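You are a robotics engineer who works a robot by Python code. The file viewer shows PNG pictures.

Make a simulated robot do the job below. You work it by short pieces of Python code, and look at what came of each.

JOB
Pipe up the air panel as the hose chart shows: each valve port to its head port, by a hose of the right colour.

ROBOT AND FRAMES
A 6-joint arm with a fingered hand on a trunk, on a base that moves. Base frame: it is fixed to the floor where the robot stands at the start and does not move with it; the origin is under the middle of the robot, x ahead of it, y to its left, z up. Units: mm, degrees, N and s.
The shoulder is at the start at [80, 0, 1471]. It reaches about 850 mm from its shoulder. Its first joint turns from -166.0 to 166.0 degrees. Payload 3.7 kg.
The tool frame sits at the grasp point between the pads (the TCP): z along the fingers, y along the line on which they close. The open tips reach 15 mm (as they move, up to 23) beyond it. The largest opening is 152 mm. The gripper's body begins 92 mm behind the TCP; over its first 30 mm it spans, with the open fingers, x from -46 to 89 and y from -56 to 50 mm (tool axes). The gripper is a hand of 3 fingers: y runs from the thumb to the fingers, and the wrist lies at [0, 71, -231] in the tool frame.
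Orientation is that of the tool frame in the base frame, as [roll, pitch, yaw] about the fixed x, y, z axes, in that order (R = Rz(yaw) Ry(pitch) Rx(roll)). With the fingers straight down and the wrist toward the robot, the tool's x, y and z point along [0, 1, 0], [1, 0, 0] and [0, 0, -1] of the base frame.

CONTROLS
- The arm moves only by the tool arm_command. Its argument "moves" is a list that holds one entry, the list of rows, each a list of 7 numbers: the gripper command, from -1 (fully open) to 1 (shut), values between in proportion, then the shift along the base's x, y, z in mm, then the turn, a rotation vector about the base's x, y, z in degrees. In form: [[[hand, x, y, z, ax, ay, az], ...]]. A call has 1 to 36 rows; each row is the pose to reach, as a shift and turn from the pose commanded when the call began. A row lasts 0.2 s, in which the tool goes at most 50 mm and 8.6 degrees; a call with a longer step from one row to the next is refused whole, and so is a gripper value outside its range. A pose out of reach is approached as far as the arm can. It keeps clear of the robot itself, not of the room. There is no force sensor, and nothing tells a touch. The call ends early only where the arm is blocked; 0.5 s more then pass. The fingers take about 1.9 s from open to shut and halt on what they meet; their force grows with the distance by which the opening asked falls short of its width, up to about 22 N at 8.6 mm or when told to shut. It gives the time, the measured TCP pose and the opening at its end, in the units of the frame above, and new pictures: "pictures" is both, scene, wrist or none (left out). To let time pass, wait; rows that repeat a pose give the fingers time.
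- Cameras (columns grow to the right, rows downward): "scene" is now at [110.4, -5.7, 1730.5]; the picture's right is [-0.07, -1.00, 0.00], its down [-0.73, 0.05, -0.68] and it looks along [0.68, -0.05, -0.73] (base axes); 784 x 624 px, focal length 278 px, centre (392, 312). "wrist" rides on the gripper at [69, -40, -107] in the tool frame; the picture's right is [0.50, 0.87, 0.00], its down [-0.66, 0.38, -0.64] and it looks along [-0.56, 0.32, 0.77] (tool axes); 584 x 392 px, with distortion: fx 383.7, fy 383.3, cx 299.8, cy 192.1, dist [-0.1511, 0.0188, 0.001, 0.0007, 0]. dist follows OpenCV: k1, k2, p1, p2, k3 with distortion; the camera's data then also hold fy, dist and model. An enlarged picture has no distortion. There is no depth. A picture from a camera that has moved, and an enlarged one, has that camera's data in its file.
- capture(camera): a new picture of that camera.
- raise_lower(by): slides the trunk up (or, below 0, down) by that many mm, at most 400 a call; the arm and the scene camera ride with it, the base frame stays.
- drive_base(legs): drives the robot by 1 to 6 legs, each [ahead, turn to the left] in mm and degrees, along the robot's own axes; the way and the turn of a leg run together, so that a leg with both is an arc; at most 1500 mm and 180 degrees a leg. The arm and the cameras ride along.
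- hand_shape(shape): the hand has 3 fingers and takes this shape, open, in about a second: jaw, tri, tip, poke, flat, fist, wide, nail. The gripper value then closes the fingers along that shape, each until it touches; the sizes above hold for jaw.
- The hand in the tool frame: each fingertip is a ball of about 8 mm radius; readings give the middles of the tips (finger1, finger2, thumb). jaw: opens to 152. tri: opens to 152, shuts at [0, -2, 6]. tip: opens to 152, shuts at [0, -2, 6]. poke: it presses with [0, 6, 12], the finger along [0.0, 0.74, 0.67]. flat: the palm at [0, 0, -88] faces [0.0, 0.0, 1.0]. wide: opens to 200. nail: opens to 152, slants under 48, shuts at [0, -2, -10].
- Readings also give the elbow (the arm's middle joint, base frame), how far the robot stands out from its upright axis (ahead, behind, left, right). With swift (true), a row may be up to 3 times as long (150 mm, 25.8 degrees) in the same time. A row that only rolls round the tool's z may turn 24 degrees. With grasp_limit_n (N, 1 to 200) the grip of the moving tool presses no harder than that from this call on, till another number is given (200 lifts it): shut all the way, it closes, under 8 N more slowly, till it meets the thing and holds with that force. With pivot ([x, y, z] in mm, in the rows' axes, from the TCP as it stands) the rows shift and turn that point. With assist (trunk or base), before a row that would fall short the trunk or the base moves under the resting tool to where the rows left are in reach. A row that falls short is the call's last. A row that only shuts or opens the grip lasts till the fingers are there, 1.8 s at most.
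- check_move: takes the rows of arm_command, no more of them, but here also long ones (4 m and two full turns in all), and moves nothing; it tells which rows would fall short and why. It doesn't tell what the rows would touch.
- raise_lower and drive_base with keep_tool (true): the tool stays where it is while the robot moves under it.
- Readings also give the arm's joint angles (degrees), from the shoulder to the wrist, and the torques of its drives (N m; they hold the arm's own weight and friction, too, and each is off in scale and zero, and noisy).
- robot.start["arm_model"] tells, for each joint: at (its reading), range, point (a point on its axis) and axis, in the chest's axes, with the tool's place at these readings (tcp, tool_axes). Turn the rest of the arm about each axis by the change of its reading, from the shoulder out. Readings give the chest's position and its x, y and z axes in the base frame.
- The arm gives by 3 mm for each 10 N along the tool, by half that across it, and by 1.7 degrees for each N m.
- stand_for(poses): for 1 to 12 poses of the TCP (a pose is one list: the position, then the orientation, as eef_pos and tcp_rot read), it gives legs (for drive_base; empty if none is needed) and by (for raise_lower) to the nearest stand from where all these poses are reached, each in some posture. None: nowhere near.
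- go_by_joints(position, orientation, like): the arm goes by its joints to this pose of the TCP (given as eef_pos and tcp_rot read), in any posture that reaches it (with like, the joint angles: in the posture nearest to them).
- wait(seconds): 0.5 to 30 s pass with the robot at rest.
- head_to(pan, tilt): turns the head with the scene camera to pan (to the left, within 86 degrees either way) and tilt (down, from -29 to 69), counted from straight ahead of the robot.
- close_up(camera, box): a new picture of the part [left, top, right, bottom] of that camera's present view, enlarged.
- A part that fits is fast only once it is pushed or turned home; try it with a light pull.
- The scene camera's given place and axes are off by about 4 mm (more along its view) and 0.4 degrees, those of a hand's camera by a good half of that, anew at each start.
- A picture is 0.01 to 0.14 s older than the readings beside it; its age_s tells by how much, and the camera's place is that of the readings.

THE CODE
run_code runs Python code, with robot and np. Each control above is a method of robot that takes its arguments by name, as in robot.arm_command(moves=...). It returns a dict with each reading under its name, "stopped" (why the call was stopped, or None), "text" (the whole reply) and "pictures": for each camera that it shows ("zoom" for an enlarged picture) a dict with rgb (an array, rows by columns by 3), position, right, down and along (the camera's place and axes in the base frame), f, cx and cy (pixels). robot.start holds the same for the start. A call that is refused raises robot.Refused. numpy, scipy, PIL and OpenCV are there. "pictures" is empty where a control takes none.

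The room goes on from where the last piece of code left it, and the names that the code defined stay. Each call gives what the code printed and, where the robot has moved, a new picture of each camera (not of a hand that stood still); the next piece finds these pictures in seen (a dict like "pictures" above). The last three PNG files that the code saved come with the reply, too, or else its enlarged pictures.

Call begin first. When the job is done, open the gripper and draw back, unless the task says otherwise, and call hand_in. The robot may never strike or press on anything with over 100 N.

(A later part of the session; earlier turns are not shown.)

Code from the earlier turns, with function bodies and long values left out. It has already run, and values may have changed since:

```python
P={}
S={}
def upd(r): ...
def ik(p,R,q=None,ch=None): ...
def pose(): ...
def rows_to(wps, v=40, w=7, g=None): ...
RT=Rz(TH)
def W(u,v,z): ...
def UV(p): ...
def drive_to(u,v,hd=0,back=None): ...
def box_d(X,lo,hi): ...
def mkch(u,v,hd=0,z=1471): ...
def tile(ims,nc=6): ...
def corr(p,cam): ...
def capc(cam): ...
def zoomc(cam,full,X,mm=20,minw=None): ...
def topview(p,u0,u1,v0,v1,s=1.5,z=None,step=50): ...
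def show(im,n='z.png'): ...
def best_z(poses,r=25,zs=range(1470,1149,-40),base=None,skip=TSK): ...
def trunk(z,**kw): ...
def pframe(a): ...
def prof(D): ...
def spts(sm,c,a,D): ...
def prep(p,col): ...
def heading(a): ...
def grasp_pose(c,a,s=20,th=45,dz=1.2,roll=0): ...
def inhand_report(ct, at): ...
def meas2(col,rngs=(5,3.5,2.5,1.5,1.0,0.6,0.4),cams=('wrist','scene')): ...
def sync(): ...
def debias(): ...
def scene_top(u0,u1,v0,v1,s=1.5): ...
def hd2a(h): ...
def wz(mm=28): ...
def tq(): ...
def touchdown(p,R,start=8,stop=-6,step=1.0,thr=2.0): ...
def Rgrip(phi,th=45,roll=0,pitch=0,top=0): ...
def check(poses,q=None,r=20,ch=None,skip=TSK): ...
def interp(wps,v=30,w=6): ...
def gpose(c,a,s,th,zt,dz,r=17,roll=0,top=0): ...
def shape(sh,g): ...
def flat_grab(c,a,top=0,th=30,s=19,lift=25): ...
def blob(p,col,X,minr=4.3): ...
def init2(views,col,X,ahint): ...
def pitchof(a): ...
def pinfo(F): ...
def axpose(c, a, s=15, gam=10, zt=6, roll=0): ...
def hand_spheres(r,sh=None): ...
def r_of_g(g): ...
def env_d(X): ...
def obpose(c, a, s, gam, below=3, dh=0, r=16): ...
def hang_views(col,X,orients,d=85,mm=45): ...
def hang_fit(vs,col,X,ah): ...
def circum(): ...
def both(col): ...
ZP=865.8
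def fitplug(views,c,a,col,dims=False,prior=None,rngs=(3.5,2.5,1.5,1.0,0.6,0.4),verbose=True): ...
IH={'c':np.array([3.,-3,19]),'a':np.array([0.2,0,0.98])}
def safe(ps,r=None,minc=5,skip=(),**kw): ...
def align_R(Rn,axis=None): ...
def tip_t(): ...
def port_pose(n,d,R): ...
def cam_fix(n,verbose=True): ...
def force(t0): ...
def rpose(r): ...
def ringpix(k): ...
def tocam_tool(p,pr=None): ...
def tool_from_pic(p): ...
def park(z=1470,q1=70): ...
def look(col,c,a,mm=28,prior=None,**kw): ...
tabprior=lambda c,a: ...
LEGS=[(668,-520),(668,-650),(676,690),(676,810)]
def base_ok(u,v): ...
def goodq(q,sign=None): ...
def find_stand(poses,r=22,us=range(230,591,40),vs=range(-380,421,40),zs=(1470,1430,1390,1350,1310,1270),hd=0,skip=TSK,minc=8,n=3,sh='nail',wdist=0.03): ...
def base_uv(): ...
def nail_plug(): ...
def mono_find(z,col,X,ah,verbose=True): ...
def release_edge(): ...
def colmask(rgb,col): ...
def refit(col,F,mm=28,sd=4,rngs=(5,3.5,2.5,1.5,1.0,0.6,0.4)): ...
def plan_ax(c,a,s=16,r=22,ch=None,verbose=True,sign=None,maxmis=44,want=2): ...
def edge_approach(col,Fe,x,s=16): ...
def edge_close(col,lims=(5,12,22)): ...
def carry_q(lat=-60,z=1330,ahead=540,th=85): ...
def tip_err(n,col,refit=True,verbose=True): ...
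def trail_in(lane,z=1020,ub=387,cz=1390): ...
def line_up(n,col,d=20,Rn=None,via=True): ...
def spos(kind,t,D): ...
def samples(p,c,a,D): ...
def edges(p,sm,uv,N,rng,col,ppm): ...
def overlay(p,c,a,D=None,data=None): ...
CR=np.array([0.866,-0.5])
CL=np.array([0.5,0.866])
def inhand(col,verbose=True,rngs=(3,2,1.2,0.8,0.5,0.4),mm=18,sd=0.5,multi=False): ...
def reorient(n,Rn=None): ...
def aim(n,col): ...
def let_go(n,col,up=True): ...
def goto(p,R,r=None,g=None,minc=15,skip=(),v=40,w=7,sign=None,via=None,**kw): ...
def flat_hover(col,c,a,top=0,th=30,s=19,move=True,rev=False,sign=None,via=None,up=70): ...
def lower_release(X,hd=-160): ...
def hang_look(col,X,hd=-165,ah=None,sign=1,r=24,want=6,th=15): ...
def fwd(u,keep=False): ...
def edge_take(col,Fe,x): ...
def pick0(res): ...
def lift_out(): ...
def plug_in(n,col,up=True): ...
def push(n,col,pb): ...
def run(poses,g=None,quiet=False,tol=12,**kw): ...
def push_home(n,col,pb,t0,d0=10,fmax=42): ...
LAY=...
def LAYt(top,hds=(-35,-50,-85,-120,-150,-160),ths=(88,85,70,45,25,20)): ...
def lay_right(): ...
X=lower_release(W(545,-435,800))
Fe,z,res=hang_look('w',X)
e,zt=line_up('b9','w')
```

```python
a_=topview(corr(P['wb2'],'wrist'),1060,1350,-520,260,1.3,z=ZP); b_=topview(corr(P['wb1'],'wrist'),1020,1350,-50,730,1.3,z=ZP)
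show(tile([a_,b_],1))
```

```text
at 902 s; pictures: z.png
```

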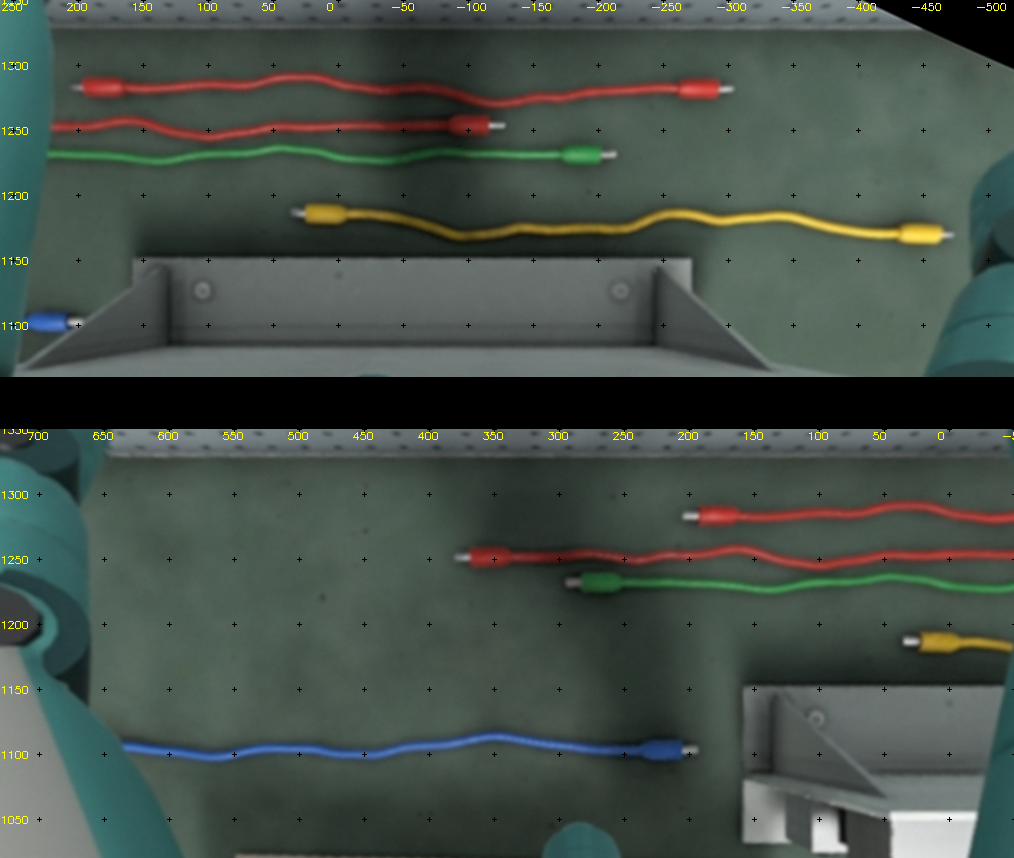

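```python
_env=env_d
def env_d(X):
    D=_env(X); Y=X@RT
    for nm,v in(('gusL',133),('gusR',-247)):
        D[nm]=np.minimum.reduce([box_d(Y,(1084,v-4,850),(u1,v+4,z1)) for u1,z1 in((1150,910),(1135,960),(1120,1010),(1103,1070))])
    for nm,v in(('cgL',480),('cgR',200)):
        D[nm]=box_d(Y,(900,v-4,850),(1005,v+4,980))
    return D
def base_ok(u,v): return u<=600 and all(np.hypot(u-a,v-b)>365 for a,b in LEGS)
US=(400,450,500,550,575,600)
for nm,c,h in(('y2',W(1170,-463,ZP),-90),('g2',W(1231,-202,ZP),-90),('rA',W(1254,-117,ZP),-90),('b2',W(1104,205,ZP),-90)):
    for top in(0,1,2):
        print(nm,top,end=': '); st=find_stand([gpose(c,hd2a(h),19,30,-10,3,top=top)],us=US,vs=range(-160,341,40),n=1,minc=3,wdist=0.005)
        if not st: print()
show(np.zeros((8,8,3),np.uint8))
```

```text
y2 0: (600, -160, 1430) 17.8 [[26, 37, 40, 13, -44, 108]] (18.6, 'j2', 'table')
y2 1: 
y2 2: 
g2 0: 
g2 1: 
g2 2: 
rA 0: 
rA 1: 
rA 2: 
b2 0: 
b2 1: 
b2 2:
at 902 s; pictures: z.png
```

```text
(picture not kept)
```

```python
def rgpose(c,a,s=20,th=30,top=0): return gpose(c-a*31,-a,s,th,-10,3,top=top)
for nm,c,h in(('g2L',W(1232,283,ZP),90),('rAL',W(1252,368,ZP),90),('b2L',W(1104,690,ZP),90),('b2R',W(1104,205,ZP),-90)):
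    for rev in(0,1):
      for top in(0,1,2):
        P_=rgpose(c,hd2a(h),top=top) if rev else gpose(c,hd2a(h),19,30,-10,3,top=top)
        import io,contextlib
        b=io.StringIO()
        with contextlib.redirect_stdout(b): st=find_stand([P_],us=(500,550,575,600),vs=range(60,461,40),zs=(1470,1440,1410,1380,1340,1300),n=1,minc=-12,wdist=0.002)
        if st: print(nm,'rev',rev,'top',top,b.getvalue().strip())
st=find_stand([gpose(W(1170,-463,ZP),hd2a(-90),19,30,-10,3)],us=(520,550,575,600),vs=(-160,-140,-120,-100),n=4,minc=5,wdist=0.03)
show(np.zeros((8,8,3),np.uint8))
```

```text
rAL rev 0 top 1 (600, 180, 1380) 13.2 [[-11, 46, 32, 0, -44, -130]] (-10.4, 'elbow', 'chart')
b2R rev 0 top 1 (600, 140, 1410) 0.7 [[-18, 49, 19, 4, -103, 57]] (-9.8, 'fore', 'chart')
(520, -140, 1270) 14.0 [[24, 54, 41, 9, -61, 114]] (18.6, 'j2', 'table')
(520, -160, 1270) 13.7 [[23, 51, 47, 8, -64, 117]] (18.6, 'j2', 'table')
(550, -100, 1270) 13.6 [[30, 51, 47, 12, -65, 109]] (16.5, 'fore', 'topman')
(550, -120, 1310) 13.6 [[28, 48, 43, 11, -59, 110]] (18.6, 'j2', 'table')
at 902 s; pictures: z.png
```

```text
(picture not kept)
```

```python
c0,a0=W(1170,-463,ZP),hd2a(-90)
fwd(300); drive_to(545,-128,0,back=False)
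print(base_uv()); best_z([gpose(c0,a0,19,30,-10,3)],zs=(1330,1300,1270))
show(np.zeros((8,8,3),np.uint8))
```

```text
base uv [297.74 -74.48] hd 0.9 stop None chest z 1468.4 out [301.0, 268.0, 304.0, 497.0]
[[0, -13.113958932139923], [252.99080320121595, 0], [0, 12.213958932139917]]
base uv [ 548.9  -123.44] hd -0.1 stop None chest z 1469.1 out [299.0, 268.0, 304.0, 497.0]
(array([ 548.9 , -123.44]), -0.09999999999999432)
1330 [([27, 49, 37, 12, -53, 109], 35, (16.5, 'j2', 'table'))]
1300 [([27, 48, 46, 11, -61, 111], 44, (16.5, 'j2', 'table'))]
1270 [([27, 48, 53, 10, -68, 112], 47, (16.5, 'j2', 'table'))]
at 908 s; pictures: scene, wrist, z.png
```

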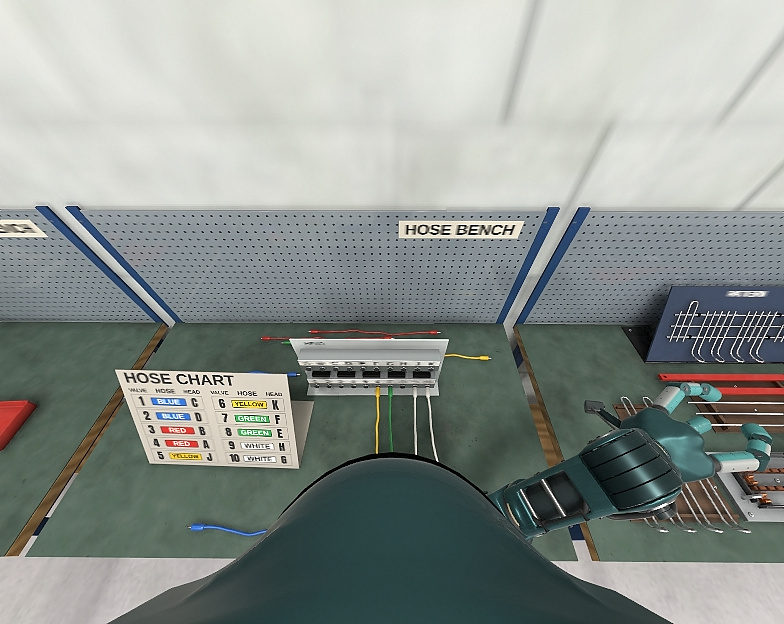

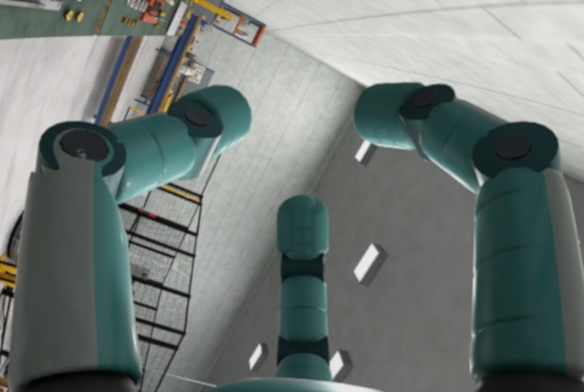

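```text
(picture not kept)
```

```python
trunk(1320); shape('nail',0.55)
Ft,z=flat_hover('y',c0,a0,sign=1,up=80); im1=overlay(z,Ft['c'],Ft['a']); assert Ft['n']>50
p,R=flat_grab(Ft['c'],Ft['a'])
show(im1)
```

```text
fit inl 106 / 117 [10, 19, 17, 46, 14, 0] rms 0.12 
plug [1168.03 -461.93  865.9 ] -91.4
touch at -1.0 dtq -5.3 meas dz 2.6
held 14.3 [[11.7, 5.9, -11.0], [-13.4, 7.5, -9.5], [0.4, -15.7, -9.4]]
at 926 s; pictures: scene, wrist, z.png
```

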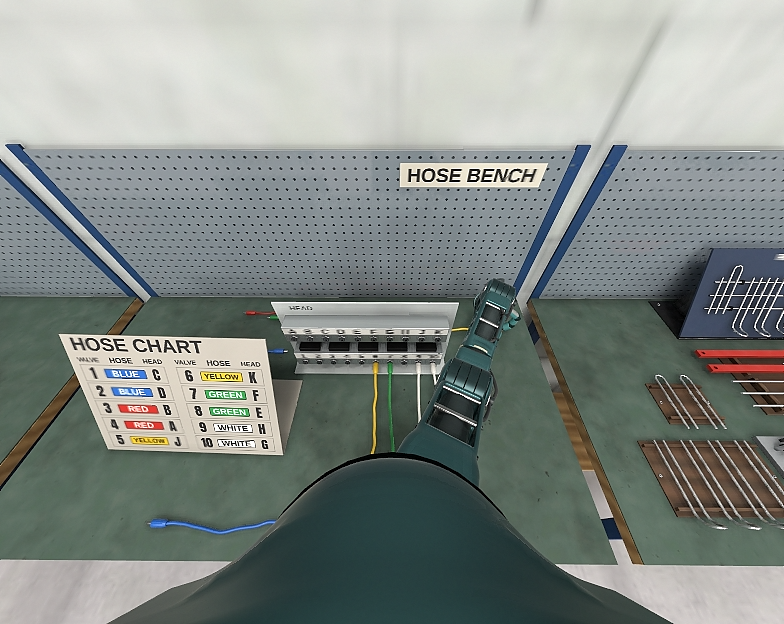

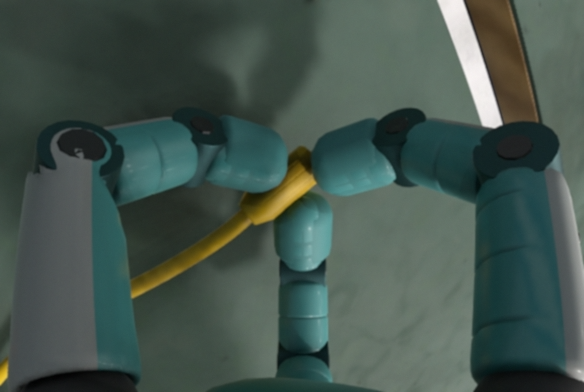

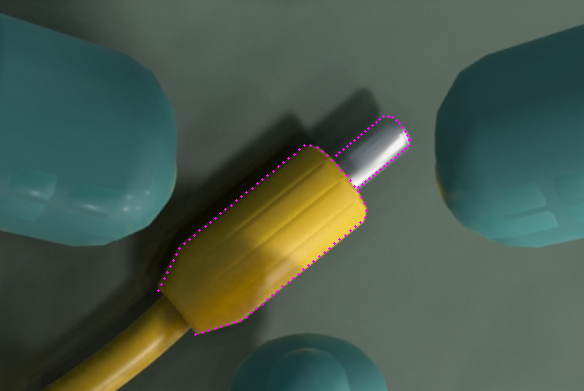

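```python
safe(rows_to([(W(1160,-530,1000),Rgrip(-85,35))],v=18,w=5),quiet=True); trunk(1470)
safe(rows_to([(W(1170,-520,1290),Rgrip(-55,75)),(W(1165,-490,1375),Rgrip(-35,88))],v=18,w=5),quiet=True); print(S['grip_width'])
im=zoomc('scene',capc('scene'),W(1130,-400,900),200)['rgb'][::2,::2]
fwd(370); upd(robot.wait(seconds=2))
im2=lay_right(); show(tile([im,im2],2))
```

```text
14.2
base uv [ 374.38 -123.14] hd 0.5 stop None chest z 1468.7 out [635.0, 268.0, 304.0, 401.0]
Traceback (most recent call last):
  File "code122", line 6, in <module>
    im2=lay_right(); show(tile([im,im2],2))
  File "code113", line 6, in lay_right
    safe(rows_to(LAY,v=18,w=5),quiet=True); print(S['grip_width'],S['fingertips'])
    ~~~~^^^^^^^^^^^^^^^^^^^^^^^^^^^^^^^^^^
  File "code61", line 4, in safe
    if ck['err']>1 or ck['clear'][0]<minc or ck['jump']>25: raise RuntimeError(str(ck))
                                                            ^^^^^^^^^^^^^^^^^^^^^^^^^^^
RuntimeError: {'q': [72, -6, 96, 4, -56, 142], 'margin': 0.0, 'err': 1.4, 'clear': (56.6, 'j2', 'table'), 'jump': 3.9}
at 939 s; pictures: scene, wrist, 1381_zoom.png
```

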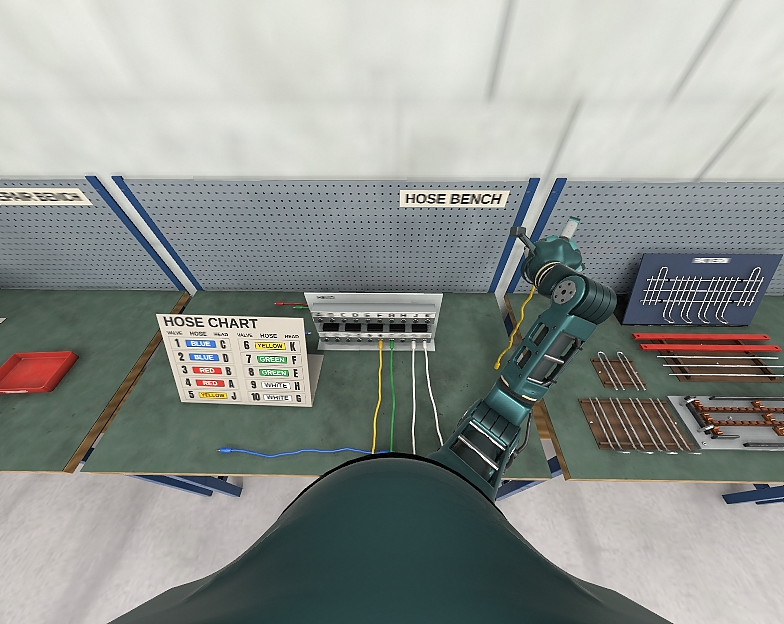

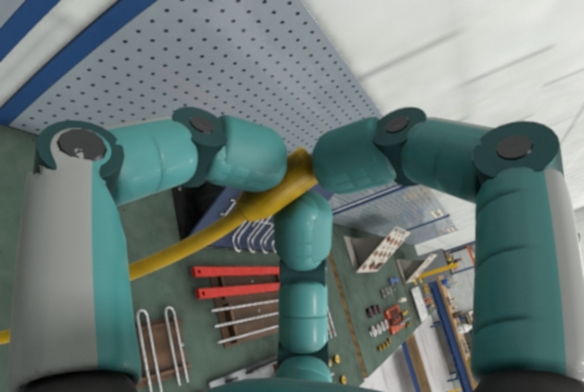

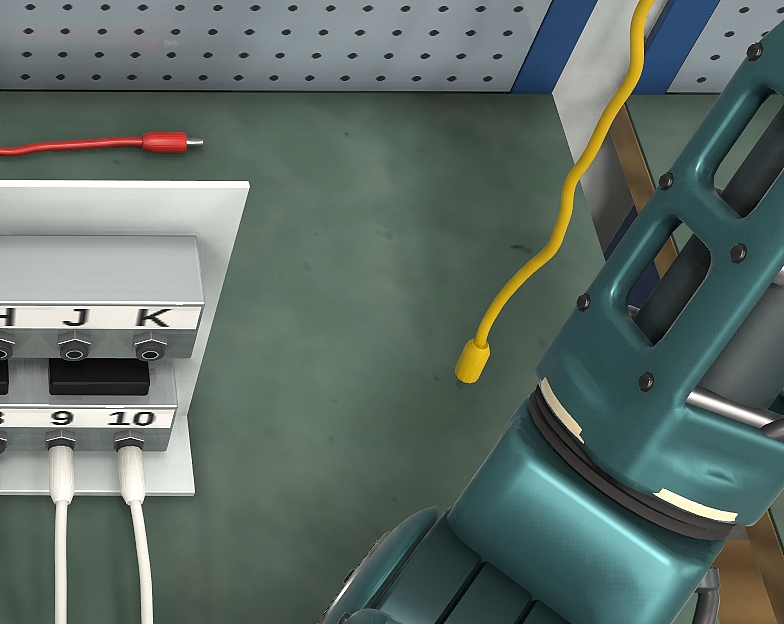

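```python
import inspect
names=['sync','upd','pose','chest','go','path','run','rows_to','safe','grip','goq','goto','check','interp','ik_all','clear','pathclear','env_d','mkch','best_z','find_stand','goodq','trunk','fwd','drive_to','base_uv','park','shape','Rgrip','gpose','rgpose','capc','zoomc','zoom_at','wz','scene_top','topview','show','tile','overlay','fitplug','look','refit','mono_find','init2','colmask','tabprior','touchdown','force','flat_hover','flat_grab','nail_plug','lay_right','lower_release','hang_look','plan_ax','pick0','edge_approach','edge_close','edge_take','inhand','circum','carry_q','lift_out','trail_in','line_up','align_R','port_pose','tip_err','reorient','aim','push','push_home','let_go','plug_in']
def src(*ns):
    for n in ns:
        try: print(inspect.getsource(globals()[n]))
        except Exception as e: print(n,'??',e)
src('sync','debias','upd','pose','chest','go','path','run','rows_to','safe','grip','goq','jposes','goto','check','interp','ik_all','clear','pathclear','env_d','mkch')
```

```text
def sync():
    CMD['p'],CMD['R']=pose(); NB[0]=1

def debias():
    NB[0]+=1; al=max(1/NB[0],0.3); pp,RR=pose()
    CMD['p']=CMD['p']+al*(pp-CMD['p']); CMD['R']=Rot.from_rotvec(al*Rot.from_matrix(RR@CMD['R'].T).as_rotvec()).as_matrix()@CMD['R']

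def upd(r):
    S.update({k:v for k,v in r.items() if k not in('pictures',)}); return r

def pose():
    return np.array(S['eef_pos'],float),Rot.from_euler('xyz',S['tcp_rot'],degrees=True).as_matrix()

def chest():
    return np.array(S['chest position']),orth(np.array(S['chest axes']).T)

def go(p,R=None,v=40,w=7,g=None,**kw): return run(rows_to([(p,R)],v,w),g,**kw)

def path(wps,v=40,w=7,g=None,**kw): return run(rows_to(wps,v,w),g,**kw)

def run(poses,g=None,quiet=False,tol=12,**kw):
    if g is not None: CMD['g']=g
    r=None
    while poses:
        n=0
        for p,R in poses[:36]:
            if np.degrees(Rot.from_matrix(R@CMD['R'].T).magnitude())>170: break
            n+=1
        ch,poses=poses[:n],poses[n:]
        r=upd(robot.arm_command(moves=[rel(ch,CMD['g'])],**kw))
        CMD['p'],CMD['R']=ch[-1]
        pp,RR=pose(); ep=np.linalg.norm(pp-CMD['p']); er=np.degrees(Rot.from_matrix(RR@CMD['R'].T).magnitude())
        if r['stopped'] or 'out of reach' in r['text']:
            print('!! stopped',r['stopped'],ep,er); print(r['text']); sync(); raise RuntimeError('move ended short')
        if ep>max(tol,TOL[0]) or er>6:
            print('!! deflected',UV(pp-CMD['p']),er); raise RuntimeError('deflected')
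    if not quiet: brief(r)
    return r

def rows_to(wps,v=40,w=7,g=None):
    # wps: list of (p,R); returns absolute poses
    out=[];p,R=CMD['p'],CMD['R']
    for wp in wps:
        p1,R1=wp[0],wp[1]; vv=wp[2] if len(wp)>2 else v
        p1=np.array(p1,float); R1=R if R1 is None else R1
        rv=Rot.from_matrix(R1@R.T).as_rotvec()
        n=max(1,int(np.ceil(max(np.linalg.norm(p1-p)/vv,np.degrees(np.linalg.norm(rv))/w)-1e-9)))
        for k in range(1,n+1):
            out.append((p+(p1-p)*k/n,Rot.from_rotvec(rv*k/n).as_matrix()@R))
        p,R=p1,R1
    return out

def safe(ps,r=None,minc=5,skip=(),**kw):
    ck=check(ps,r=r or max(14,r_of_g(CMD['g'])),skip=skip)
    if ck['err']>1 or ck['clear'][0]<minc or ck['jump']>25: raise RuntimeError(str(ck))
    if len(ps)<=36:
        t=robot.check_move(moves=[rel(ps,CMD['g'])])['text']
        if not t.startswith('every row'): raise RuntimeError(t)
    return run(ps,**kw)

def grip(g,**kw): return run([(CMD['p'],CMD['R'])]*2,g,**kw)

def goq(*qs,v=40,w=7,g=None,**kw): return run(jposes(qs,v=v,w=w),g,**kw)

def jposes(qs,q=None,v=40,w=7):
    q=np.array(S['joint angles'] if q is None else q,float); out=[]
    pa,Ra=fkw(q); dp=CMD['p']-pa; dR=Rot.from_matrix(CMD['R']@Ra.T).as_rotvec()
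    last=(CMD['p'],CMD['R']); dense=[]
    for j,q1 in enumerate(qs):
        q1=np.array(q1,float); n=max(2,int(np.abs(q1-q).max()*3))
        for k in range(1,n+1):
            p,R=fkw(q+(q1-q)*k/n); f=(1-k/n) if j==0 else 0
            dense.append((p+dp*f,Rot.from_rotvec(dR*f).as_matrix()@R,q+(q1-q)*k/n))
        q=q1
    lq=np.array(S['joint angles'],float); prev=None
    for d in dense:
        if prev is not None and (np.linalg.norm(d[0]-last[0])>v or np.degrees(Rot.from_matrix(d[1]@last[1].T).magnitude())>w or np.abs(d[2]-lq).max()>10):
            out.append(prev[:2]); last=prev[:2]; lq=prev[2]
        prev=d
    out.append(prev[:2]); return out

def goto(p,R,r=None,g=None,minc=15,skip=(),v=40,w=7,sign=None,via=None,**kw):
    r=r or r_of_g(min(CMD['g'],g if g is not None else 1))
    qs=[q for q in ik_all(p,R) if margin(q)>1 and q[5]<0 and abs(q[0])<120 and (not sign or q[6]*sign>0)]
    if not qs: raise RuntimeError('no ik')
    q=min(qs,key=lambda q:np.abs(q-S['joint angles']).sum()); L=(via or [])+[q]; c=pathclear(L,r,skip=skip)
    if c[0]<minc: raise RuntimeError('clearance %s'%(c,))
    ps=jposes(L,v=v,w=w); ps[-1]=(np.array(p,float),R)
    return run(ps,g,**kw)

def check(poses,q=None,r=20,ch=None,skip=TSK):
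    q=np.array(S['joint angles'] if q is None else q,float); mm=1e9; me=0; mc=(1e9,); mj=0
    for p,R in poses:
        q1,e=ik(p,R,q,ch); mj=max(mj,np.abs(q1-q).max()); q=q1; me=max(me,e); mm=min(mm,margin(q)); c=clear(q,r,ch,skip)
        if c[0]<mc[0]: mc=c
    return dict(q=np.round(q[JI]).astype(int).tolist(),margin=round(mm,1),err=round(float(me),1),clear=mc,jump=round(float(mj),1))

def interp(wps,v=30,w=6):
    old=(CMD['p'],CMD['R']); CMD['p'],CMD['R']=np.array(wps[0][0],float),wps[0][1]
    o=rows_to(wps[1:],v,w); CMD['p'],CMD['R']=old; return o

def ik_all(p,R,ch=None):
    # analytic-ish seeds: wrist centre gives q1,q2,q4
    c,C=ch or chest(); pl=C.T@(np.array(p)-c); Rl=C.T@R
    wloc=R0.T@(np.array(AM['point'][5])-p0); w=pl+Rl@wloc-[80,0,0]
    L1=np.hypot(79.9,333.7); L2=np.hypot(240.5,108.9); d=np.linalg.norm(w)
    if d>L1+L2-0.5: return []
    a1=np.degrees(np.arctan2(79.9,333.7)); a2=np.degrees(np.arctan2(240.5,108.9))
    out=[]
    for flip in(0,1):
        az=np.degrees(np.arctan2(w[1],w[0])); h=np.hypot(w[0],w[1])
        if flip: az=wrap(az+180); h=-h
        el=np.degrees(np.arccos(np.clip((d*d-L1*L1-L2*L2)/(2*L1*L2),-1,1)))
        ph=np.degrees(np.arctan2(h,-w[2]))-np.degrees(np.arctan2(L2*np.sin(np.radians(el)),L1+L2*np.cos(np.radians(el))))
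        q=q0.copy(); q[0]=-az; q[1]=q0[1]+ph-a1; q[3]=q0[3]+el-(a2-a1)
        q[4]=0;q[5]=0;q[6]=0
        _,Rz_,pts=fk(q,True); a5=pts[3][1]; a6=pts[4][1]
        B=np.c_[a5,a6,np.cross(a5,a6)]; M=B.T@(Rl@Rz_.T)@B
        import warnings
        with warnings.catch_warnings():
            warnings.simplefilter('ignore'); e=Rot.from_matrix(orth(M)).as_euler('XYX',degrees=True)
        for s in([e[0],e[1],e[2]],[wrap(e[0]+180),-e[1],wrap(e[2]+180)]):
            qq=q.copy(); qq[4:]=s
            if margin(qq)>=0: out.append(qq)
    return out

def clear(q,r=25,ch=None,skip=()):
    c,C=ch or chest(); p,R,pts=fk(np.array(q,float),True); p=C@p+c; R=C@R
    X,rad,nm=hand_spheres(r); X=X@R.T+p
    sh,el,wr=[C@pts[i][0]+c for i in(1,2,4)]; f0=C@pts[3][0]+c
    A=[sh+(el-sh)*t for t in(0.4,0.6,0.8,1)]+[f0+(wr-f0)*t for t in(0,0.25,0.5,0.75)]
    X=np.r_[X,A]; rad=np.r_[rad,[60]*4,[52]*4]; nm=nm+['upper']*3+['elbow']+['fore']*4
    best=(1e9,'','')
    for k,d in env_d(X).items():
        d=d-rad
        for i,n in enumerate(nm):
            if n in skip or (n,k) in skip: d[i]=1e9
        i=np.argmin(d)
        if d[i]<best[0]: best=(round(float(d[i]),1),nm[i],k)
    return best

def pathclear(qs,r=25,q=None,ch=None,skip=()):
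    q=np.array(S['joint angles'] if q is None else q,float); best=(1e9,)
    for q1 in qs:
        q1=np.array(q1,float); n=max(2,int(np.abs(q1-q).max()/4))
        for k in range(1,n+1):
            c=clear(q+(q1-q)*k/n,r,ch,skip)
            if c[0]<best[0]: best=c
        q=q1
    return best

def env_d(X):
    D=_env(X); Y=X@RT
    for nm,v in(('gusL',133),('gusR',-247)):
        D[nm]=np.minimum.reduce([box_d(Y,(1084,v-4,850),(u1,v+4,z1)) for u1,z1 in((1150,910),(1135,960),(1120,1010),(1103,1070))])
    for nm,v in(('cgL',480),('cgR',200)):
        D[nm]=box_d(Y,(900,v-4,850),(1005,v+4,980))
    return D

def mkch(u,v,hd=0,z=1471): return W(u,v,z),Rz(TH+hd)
at 939 s; pictures: none, as the robot has not moved
```

```python
ps=rows_to(LAY,v=18,w=5); pp,RR=pose()
for u in(374,350,330,310,290):
    for z in (1470,1430):
        ch=mkch(u,-123,0.5,z)
        q,e=ik(pp,RR,np.array(S['joint angles'],float),ch)
        print(u,z,round(e,1),check(ps,q=q,r=14,ch=ch))
print([ (UV(p)) for p,R in LAY])
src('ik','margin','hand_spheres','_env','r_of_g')
```

```text
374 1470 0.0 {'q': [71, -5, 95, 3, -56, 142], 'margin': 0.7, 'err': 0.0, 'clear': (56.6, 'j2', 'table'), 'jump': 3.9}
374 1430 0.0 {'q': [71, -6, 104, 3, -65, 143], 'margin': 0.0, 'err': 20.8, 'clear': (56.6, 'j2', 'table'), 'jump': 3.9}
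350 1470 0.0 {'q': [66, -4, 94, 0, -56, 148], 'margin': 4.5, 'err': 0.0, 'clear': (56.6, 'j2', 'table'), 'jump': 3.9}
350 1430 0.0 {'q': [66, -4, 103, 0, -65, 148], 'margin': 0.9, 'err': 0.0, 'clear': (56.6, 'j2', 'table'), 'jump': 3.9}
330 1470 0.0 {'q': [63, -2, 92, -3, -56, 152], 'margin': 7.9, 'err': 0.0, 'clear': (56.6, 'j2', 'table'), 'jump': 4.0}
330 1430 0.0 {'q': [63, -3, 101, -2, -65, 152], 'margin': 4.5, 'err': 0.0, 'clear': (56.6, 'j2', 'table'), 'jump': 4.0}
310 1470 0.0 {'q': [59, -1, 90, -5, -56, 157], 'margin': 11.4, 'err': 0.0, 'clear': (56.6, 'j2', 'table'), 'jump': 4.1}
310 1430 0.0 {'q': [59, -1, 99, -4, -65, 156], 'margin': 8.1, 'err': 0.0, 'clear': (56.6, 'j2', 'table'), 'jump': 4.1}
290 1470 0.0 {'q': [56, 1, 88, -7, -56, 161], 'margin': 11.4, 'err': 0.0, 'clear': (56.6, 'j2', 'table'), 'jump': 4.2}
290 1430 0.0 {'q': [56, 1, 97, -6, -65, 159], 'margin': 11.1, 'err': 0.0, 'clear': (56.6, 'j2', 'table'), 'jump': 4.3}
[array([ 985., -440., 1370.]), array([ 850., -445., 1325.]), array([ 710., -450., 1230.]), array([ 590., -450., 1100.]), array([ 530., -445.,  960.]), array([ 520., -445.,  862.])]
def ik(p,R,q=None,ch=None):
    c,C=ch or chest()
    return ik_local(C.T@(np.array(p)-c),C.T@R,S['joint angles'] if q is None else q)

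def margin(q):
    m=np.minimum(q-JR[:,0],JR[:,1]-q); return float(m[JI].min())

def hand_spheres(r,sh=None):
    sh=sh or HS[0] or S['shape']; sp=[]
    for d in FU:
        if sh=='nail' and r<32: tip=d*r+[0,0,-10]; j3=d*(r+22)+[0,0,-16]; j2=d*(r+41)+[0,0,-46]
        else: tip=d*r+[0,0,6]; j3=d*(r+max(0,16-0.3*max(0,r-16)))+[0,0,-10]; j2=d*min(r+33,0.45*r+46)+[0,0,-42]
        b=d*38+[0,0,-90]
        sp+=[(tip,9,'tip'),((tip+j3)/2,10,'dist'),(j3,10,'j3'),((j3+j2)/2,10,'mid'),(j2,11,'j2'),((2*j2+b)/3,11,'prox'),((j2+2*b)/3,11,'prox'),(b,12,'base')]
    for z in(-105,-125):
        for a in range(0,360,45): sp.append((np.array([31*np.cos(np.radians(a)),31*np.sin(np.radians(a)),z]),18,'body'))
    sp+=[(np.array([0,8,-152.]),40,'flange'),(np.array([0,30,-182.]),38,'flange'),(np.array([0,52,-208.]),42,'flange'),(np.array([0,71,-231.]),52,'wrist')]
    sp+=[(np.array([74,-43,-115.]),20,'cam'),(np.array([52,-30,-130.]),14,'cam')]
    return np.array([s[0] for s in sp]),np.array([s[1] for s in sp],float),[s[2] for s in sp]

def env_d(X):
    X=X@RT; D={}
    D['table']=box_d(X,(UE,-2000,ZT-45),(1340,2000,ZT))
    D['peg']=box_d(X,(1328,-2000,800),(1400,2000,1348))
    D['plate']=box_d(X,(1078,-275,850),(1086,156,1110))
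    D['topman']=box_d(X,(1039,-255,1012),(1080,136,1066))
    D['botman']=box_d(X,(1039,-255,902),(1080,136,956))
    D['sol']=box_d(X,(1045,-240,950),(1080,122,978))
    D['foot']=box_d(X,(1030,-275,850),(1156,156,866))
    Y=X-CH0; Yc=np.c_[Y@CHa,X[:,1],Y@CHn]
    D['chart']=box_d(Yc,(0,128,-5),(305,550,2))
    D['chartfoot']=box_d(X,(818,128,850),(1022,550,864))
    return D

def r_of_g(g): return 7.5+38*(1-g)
at 939 s; pictures: none, as the robot has not moved
```

```python
fwd(335,keep=True); upd(robot.wait(seconds=1))
im=lay_right(); show(im)
```

```text
base uv [ 339.44 -123.35] hd 0.4 stop None chest z 1469.2 out [675.0, 268.0, 304.0, 402.0]
13.6 [[10.6, 7.6, -9.6], [-13.3, 7.7, -10.1], [0.4, -15.7, -9.4]]
at 955 s; pictures: scene, wrist, z.png
```

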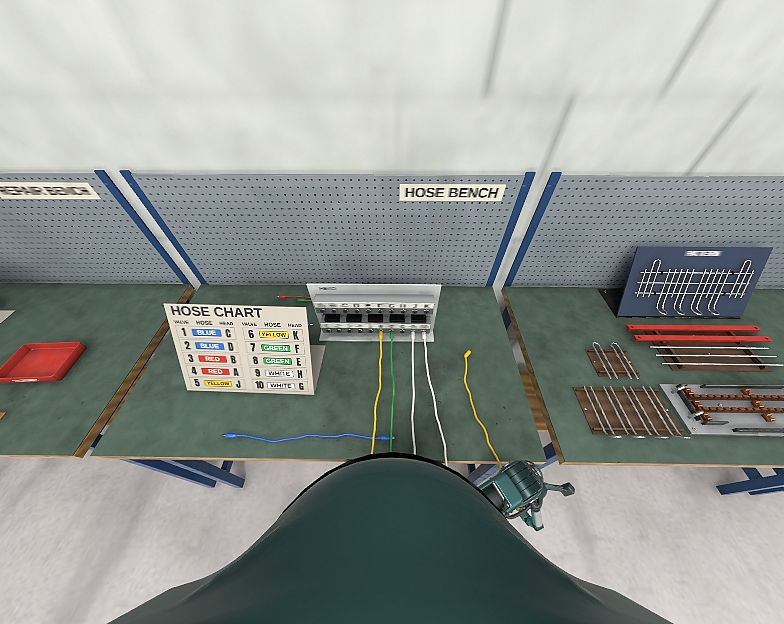

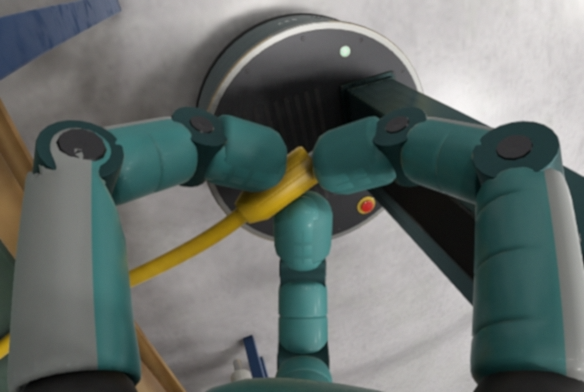

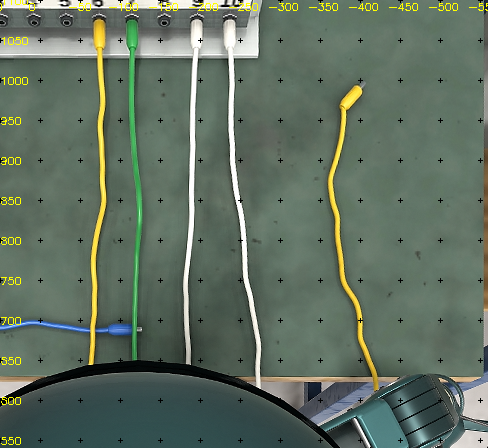

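```python
trunk(1400,keep_tool=True)
X=lower_release(W(545,-435,800))
Fe,z,res=hang_look('y',X); show(overlay(z,Fe['c'],Fe['a']))
```

```text
99 [11, 8, 18, 40, 16, 1] plug [ 551.8  -430.85  776.29] heading -165.7 pitch -46.3
107 [10, 16, 18, 40, 16, 0] plug [ 551.78 -430.33  775.7 ] heading -166.4 pitch -46.7
cost,dh,el,mis,off,clear [28.3, 0, 75, 28, 0, 8.2] [ 57.  -2.  92.  -6. -56. 167.]
cost,dh,el,mis,off,clear [31.9, 0, 75, 28, 3, 11.0] [ 57.  -2.  92.  -5. -56. 166.]
cost,dh,el,mis,off,clear [33.3, 0, 80, 33, 0, 11.7] [ 61.  -3.  94.   2. -55. 162.]
at 968 s; pictures: scene, wrist, z.png
```

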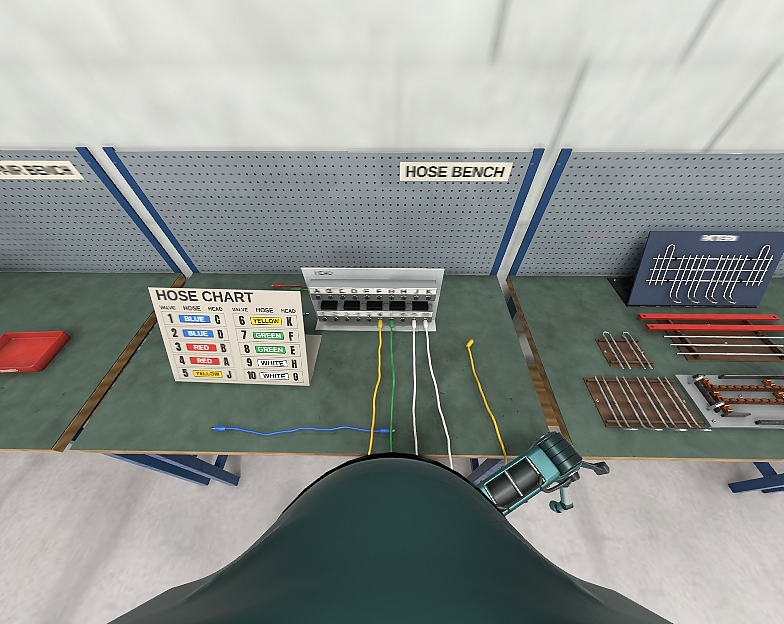

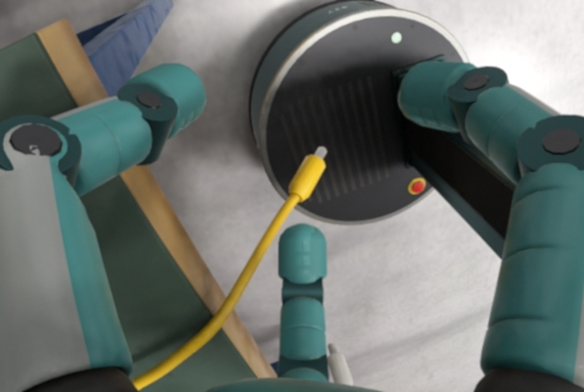

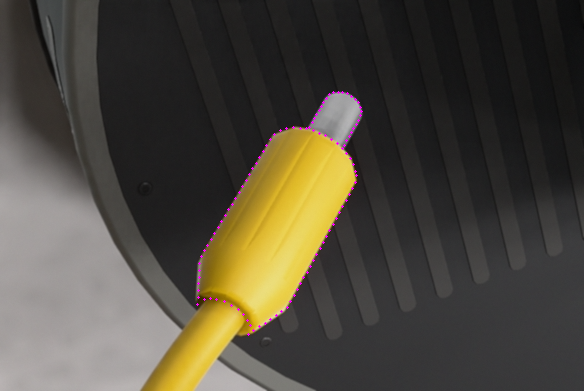

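```python
edge_take('y',Fe,pick0(res))
```

```text
104 [11, 11, 20, 38, 15, 1] plug [ 552.28 -430.44  778.6 ] heading -166.9 pitch -47.1
F [-0.34  0.58  0.66]
99 [11, 12, 15, 39, 15, 1] plug [ 552.71 -430.92  776.62] heading -166.7 pitch -46.9
residual (tool) [-0.84  0.73  0.72]
[[11.5, 6.8, 5.8], [-12.1, 7.2, 6.0], [0.3, -12.5, 5.5]] 11.1
[[11.7, 5.5, 6.6], [-11.5, 7.3, 5.6], [0.2, -13.1, 4.5]] 11.2
[[9.1, 5.8, 5.2], [-10.8, 6.0, 4.7], [-0.6, -11.7, 4.9]] 11.3
in hand tip [ 4.15  3.63 30.82] a [0.198, 0.15, 0.969] s 14.7 w 11.3 cc [-0.91 -0.09] 38 [8, 3, 2, 6, 11, 0]
at 978 s; pictures: scene, wrist, z.png
```

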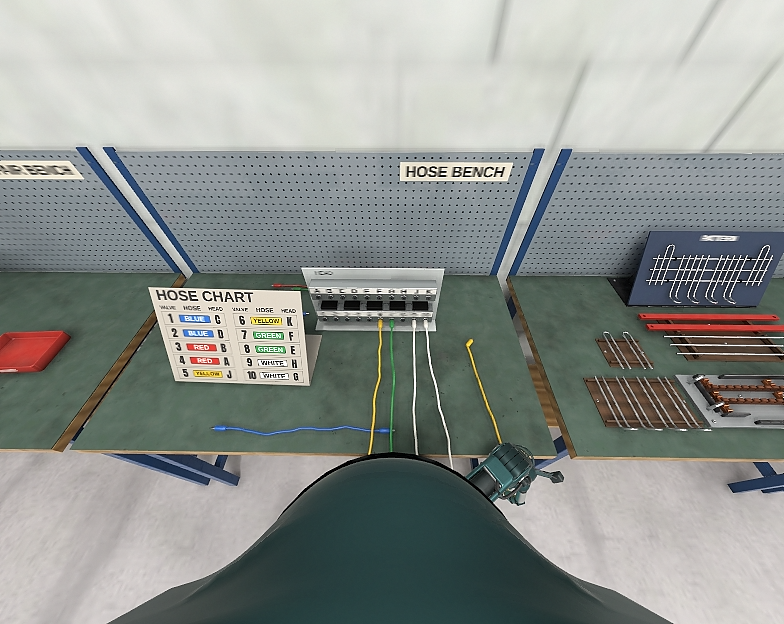

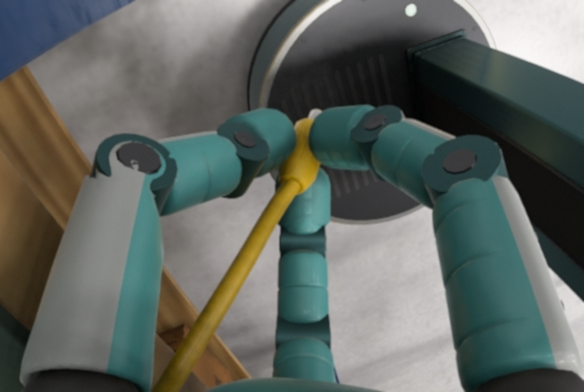

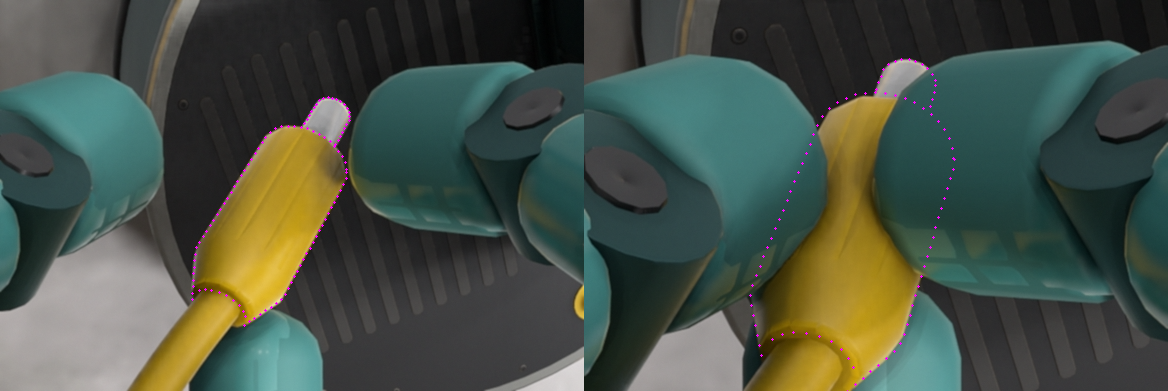

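```python
lift_out(); print(S['grip_width'])
trail_in(10); print(S['grip_width'])
Fh,zt=inhand('y',multi=True); show(tile([overlay(zt,IH['c'],IH['a']),scene_top(540,1100,-400,200,0.7)],2))
```

```text
base uv [ 275.79 -122.73] hd 0.4 stop None chest z 1466.7 out [298.0, 268.0, 304.0, 404.0]
base uv [  -3.06 -123.48] hd 0.5 stop None chest z 1467.5 out [578.0, 268.0, 304.0, 304.0]
11.1
base uv [ 386.83 -125.63] hd 0.1 stop None chest z 1388.5 out [580.0, 268.0, 304.0, 304.0]
11.5
in hand tip [ 4.01  2.05 33.74] a [0.161, 0.053, 0.985] s 17.0 w 11.5 cc [-0.93 -0.08] 27 [6, 1, 2, 1, 11, 0]
at 1007 s; pictures: scene, wrist, z.png
```

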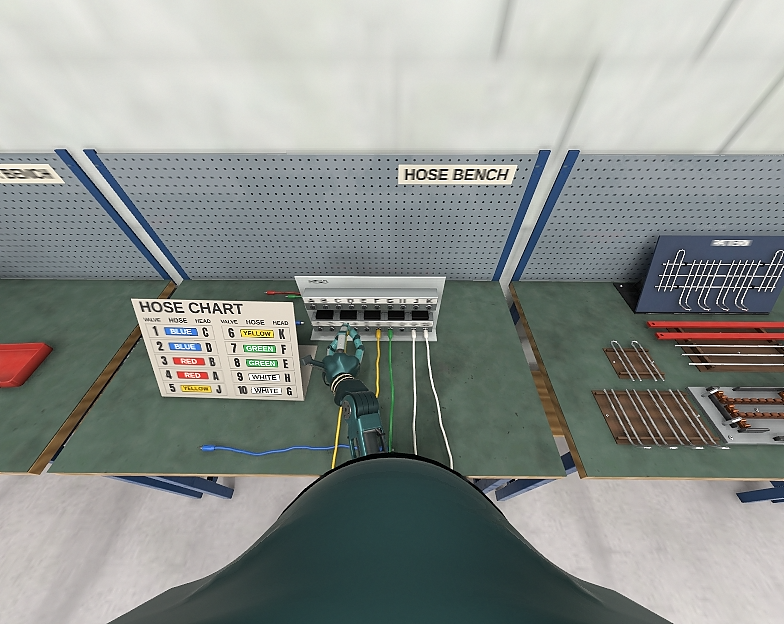

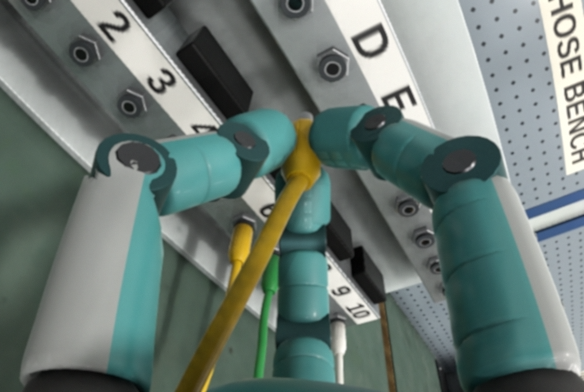

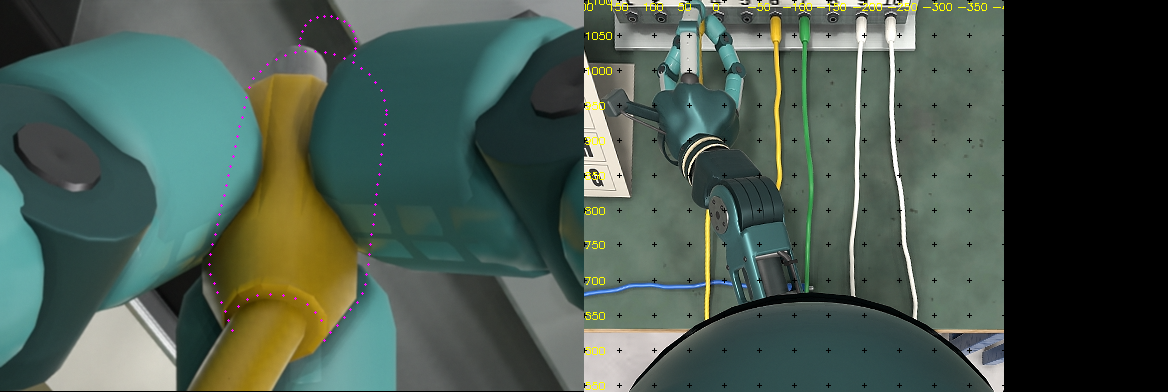

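```python
def inhand(col,verbose=True,rngs=(3,2,1.2,0.8,0.5,0.4),mm=18,sd=0.5,multi=False):
    z=capc('wrist'); pp,RR=tool_from_pic(z); z=zoomc('wrist',z,pp+RR@(IH['c']-IH['a']*12),mm); zt=tocam_tool(z); cx,_,cz=circum()
    def pr(c,a):
        x=(c+a*(cz-c[2])/a[2])[:2]-cx; return [x@CR/sd,x@CL/3]
    inits=[(IH['c'],IH['a'],rngs)]
    if multi:
        for s in(9,12,15,18):
            for d in([0,0],[0.1,0.06],[0.25,0.12],[0.15,-0.08],[0.05,0.17]):
                a=np.r_[d,1.]; a/=np.linalg.norm(a); inits.append((np.r_[cx,cz]+a*s,a,(2,1.2,0.8,0.5,0.4)))
    Fs=[fitplug([zt],c,a,col,prior=pr,rngs=rg,verbose=False) for c,a,rg in inits]; Fs=[F for F in Fs if F]
    if not Fs: return None,zt
    sc=lambda F:F['n']+0.5*F['cnt']['taper']+0.5*F['cnt']['frontrim']
    Fs.sort(key=lambda F:-sc(F)); Fh=Fs[0]
    if multi and verbose=='all':
        for F in Fs[:6]: print(np.round(F['c']+12*F['a'],1),np.round(F['a'],3),F['n'],list(F['cnt'].values()))
    IH['c'],IH['a']=Fh['c'],Fh['a']; c,a=Fh['c'],Fh['a']
    if verbose: print('in hand tip',c+12*a,'a',np.round(a,3).tolist(),'s %.1f'%((c[2]-cz)/a[2]),'w',S['grip_width'],'cc',cx,Fh['n'],list(Fh['cnt'].values()))
    return Fh,zt
import time; t=time.time()
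Fh,zt=inhand('y',multi=True,verbose='all'); print(time.time()-t); show(overlay(zt,IH['c'],IH['a']))
```

```text
[ 0.   0.7 32.1] [0.04 0.04 1.  ] 36 [10, 0, 8, 4, 7, 0]
[-0.   0.9 32.2] [0.04 0.05 1.  ] 35 [9, 0, 7, 4, 8, 0]
[ 0.1  0.8 32.5] [0.05 0.04 1.  ] 30 [9, 0, 8, 4, 6, 0]
[-0.3  1.1 32.3] [0.03 0.05 1.  ] 27 [5, 0, 8, 0, 7, 0]
[ 0.4  2.3 31.7] [0.05 0.1  0.99] 25 [1, 0, 7, 4, 8, 0]
[-0.3  1.  33. ] [0.03 0.05 1.  ] 28 [11, 0, 0, 0, 9, 0]
in hand tip [ 0.    0.71 32.09] a [0.039, 0.043, 0.998] s 15.0 w 11.5 cc [-0.93 -0.08] 36 [10, 0, 8, 4, 7, 0]
13.602375507354736
at 1007 s; pictures: z.png
```

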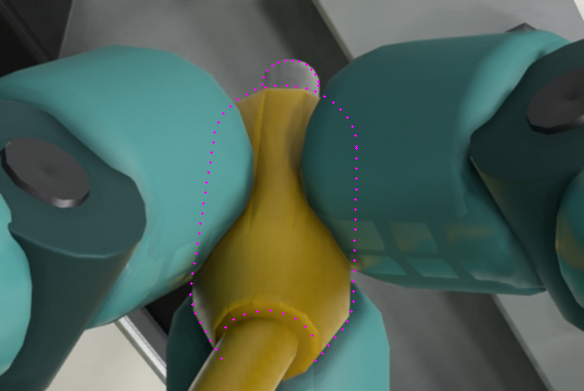

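```python
e,zt=line_up('b5','y'); show(overlay(zt,IH['c'],IH['a']))
```

```text
in hand tip [ 0.18  0.71 32.24] a [0.052, 0.04, 0.998] s 15.1 w 11.5 cc [-0.93 -0.08] 35 [10, 1, 8, 4, 7, 0]
in hand tip [-0.35  0.76 33.13] a [0.027, 0.036, 0.999] s 16.0 w 11.5 cc [-0.93 -0.08] 28 [13, 0, 0, 0, 9, 0]
rings ['b5', 'b4', 'b8', 'F'] tip - port [-15.48  -0.23  -2.67] heading -0.9 pitch -1.5
at 1011 s; pictures: scene, wrist, z.png
```

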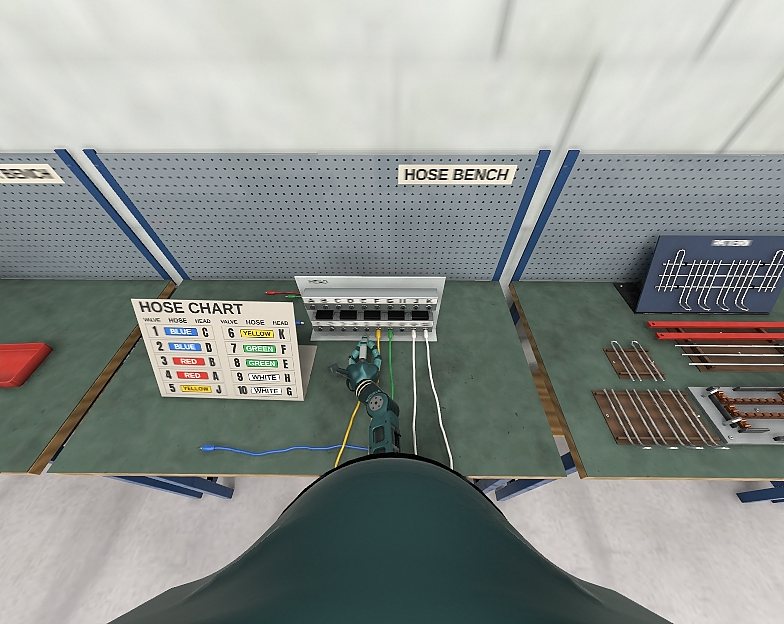

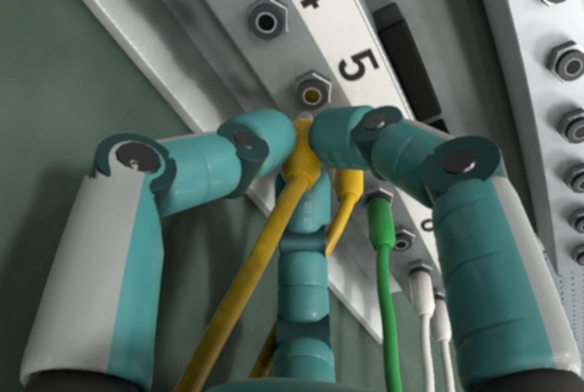

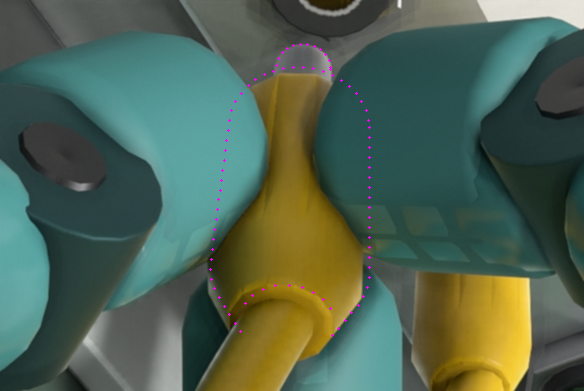

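```python
a=np.array([0.045,0.041,0.998]); a/=np.linalg.norm(a); IH['a']=a; IH['c']=np.array([0.08,0.72,32.17])-12*a
ok=plug_in('b5','y')
```

```text
rings ['b5', 'b4', 'b8', 'F'] tip - port [-11.39  -0.07   0.54] heading 0.2 pitch 0.1
rings ['b5', 'b4', 'b8'] tip - port [-11.48   0.16  -0.37] heading 0.2 pitch 0.2
entry [(0, -1.2), (3, -2.0), (6, -5.1)] tip [ 2.75 -0.21  0.19] F [-5.07 -0.81  0.81]
push [(10, -7, None), (13, -11, 7.3), (16, -14, 7.9), (19, -14, 12.9), (22, -20, 13.1)]
pull F [11.7   0.62 -2.43] tip [11.91 -0.31  0.54]
SEATED
at 1036 s; pictures: scene, wrist, z.png
```

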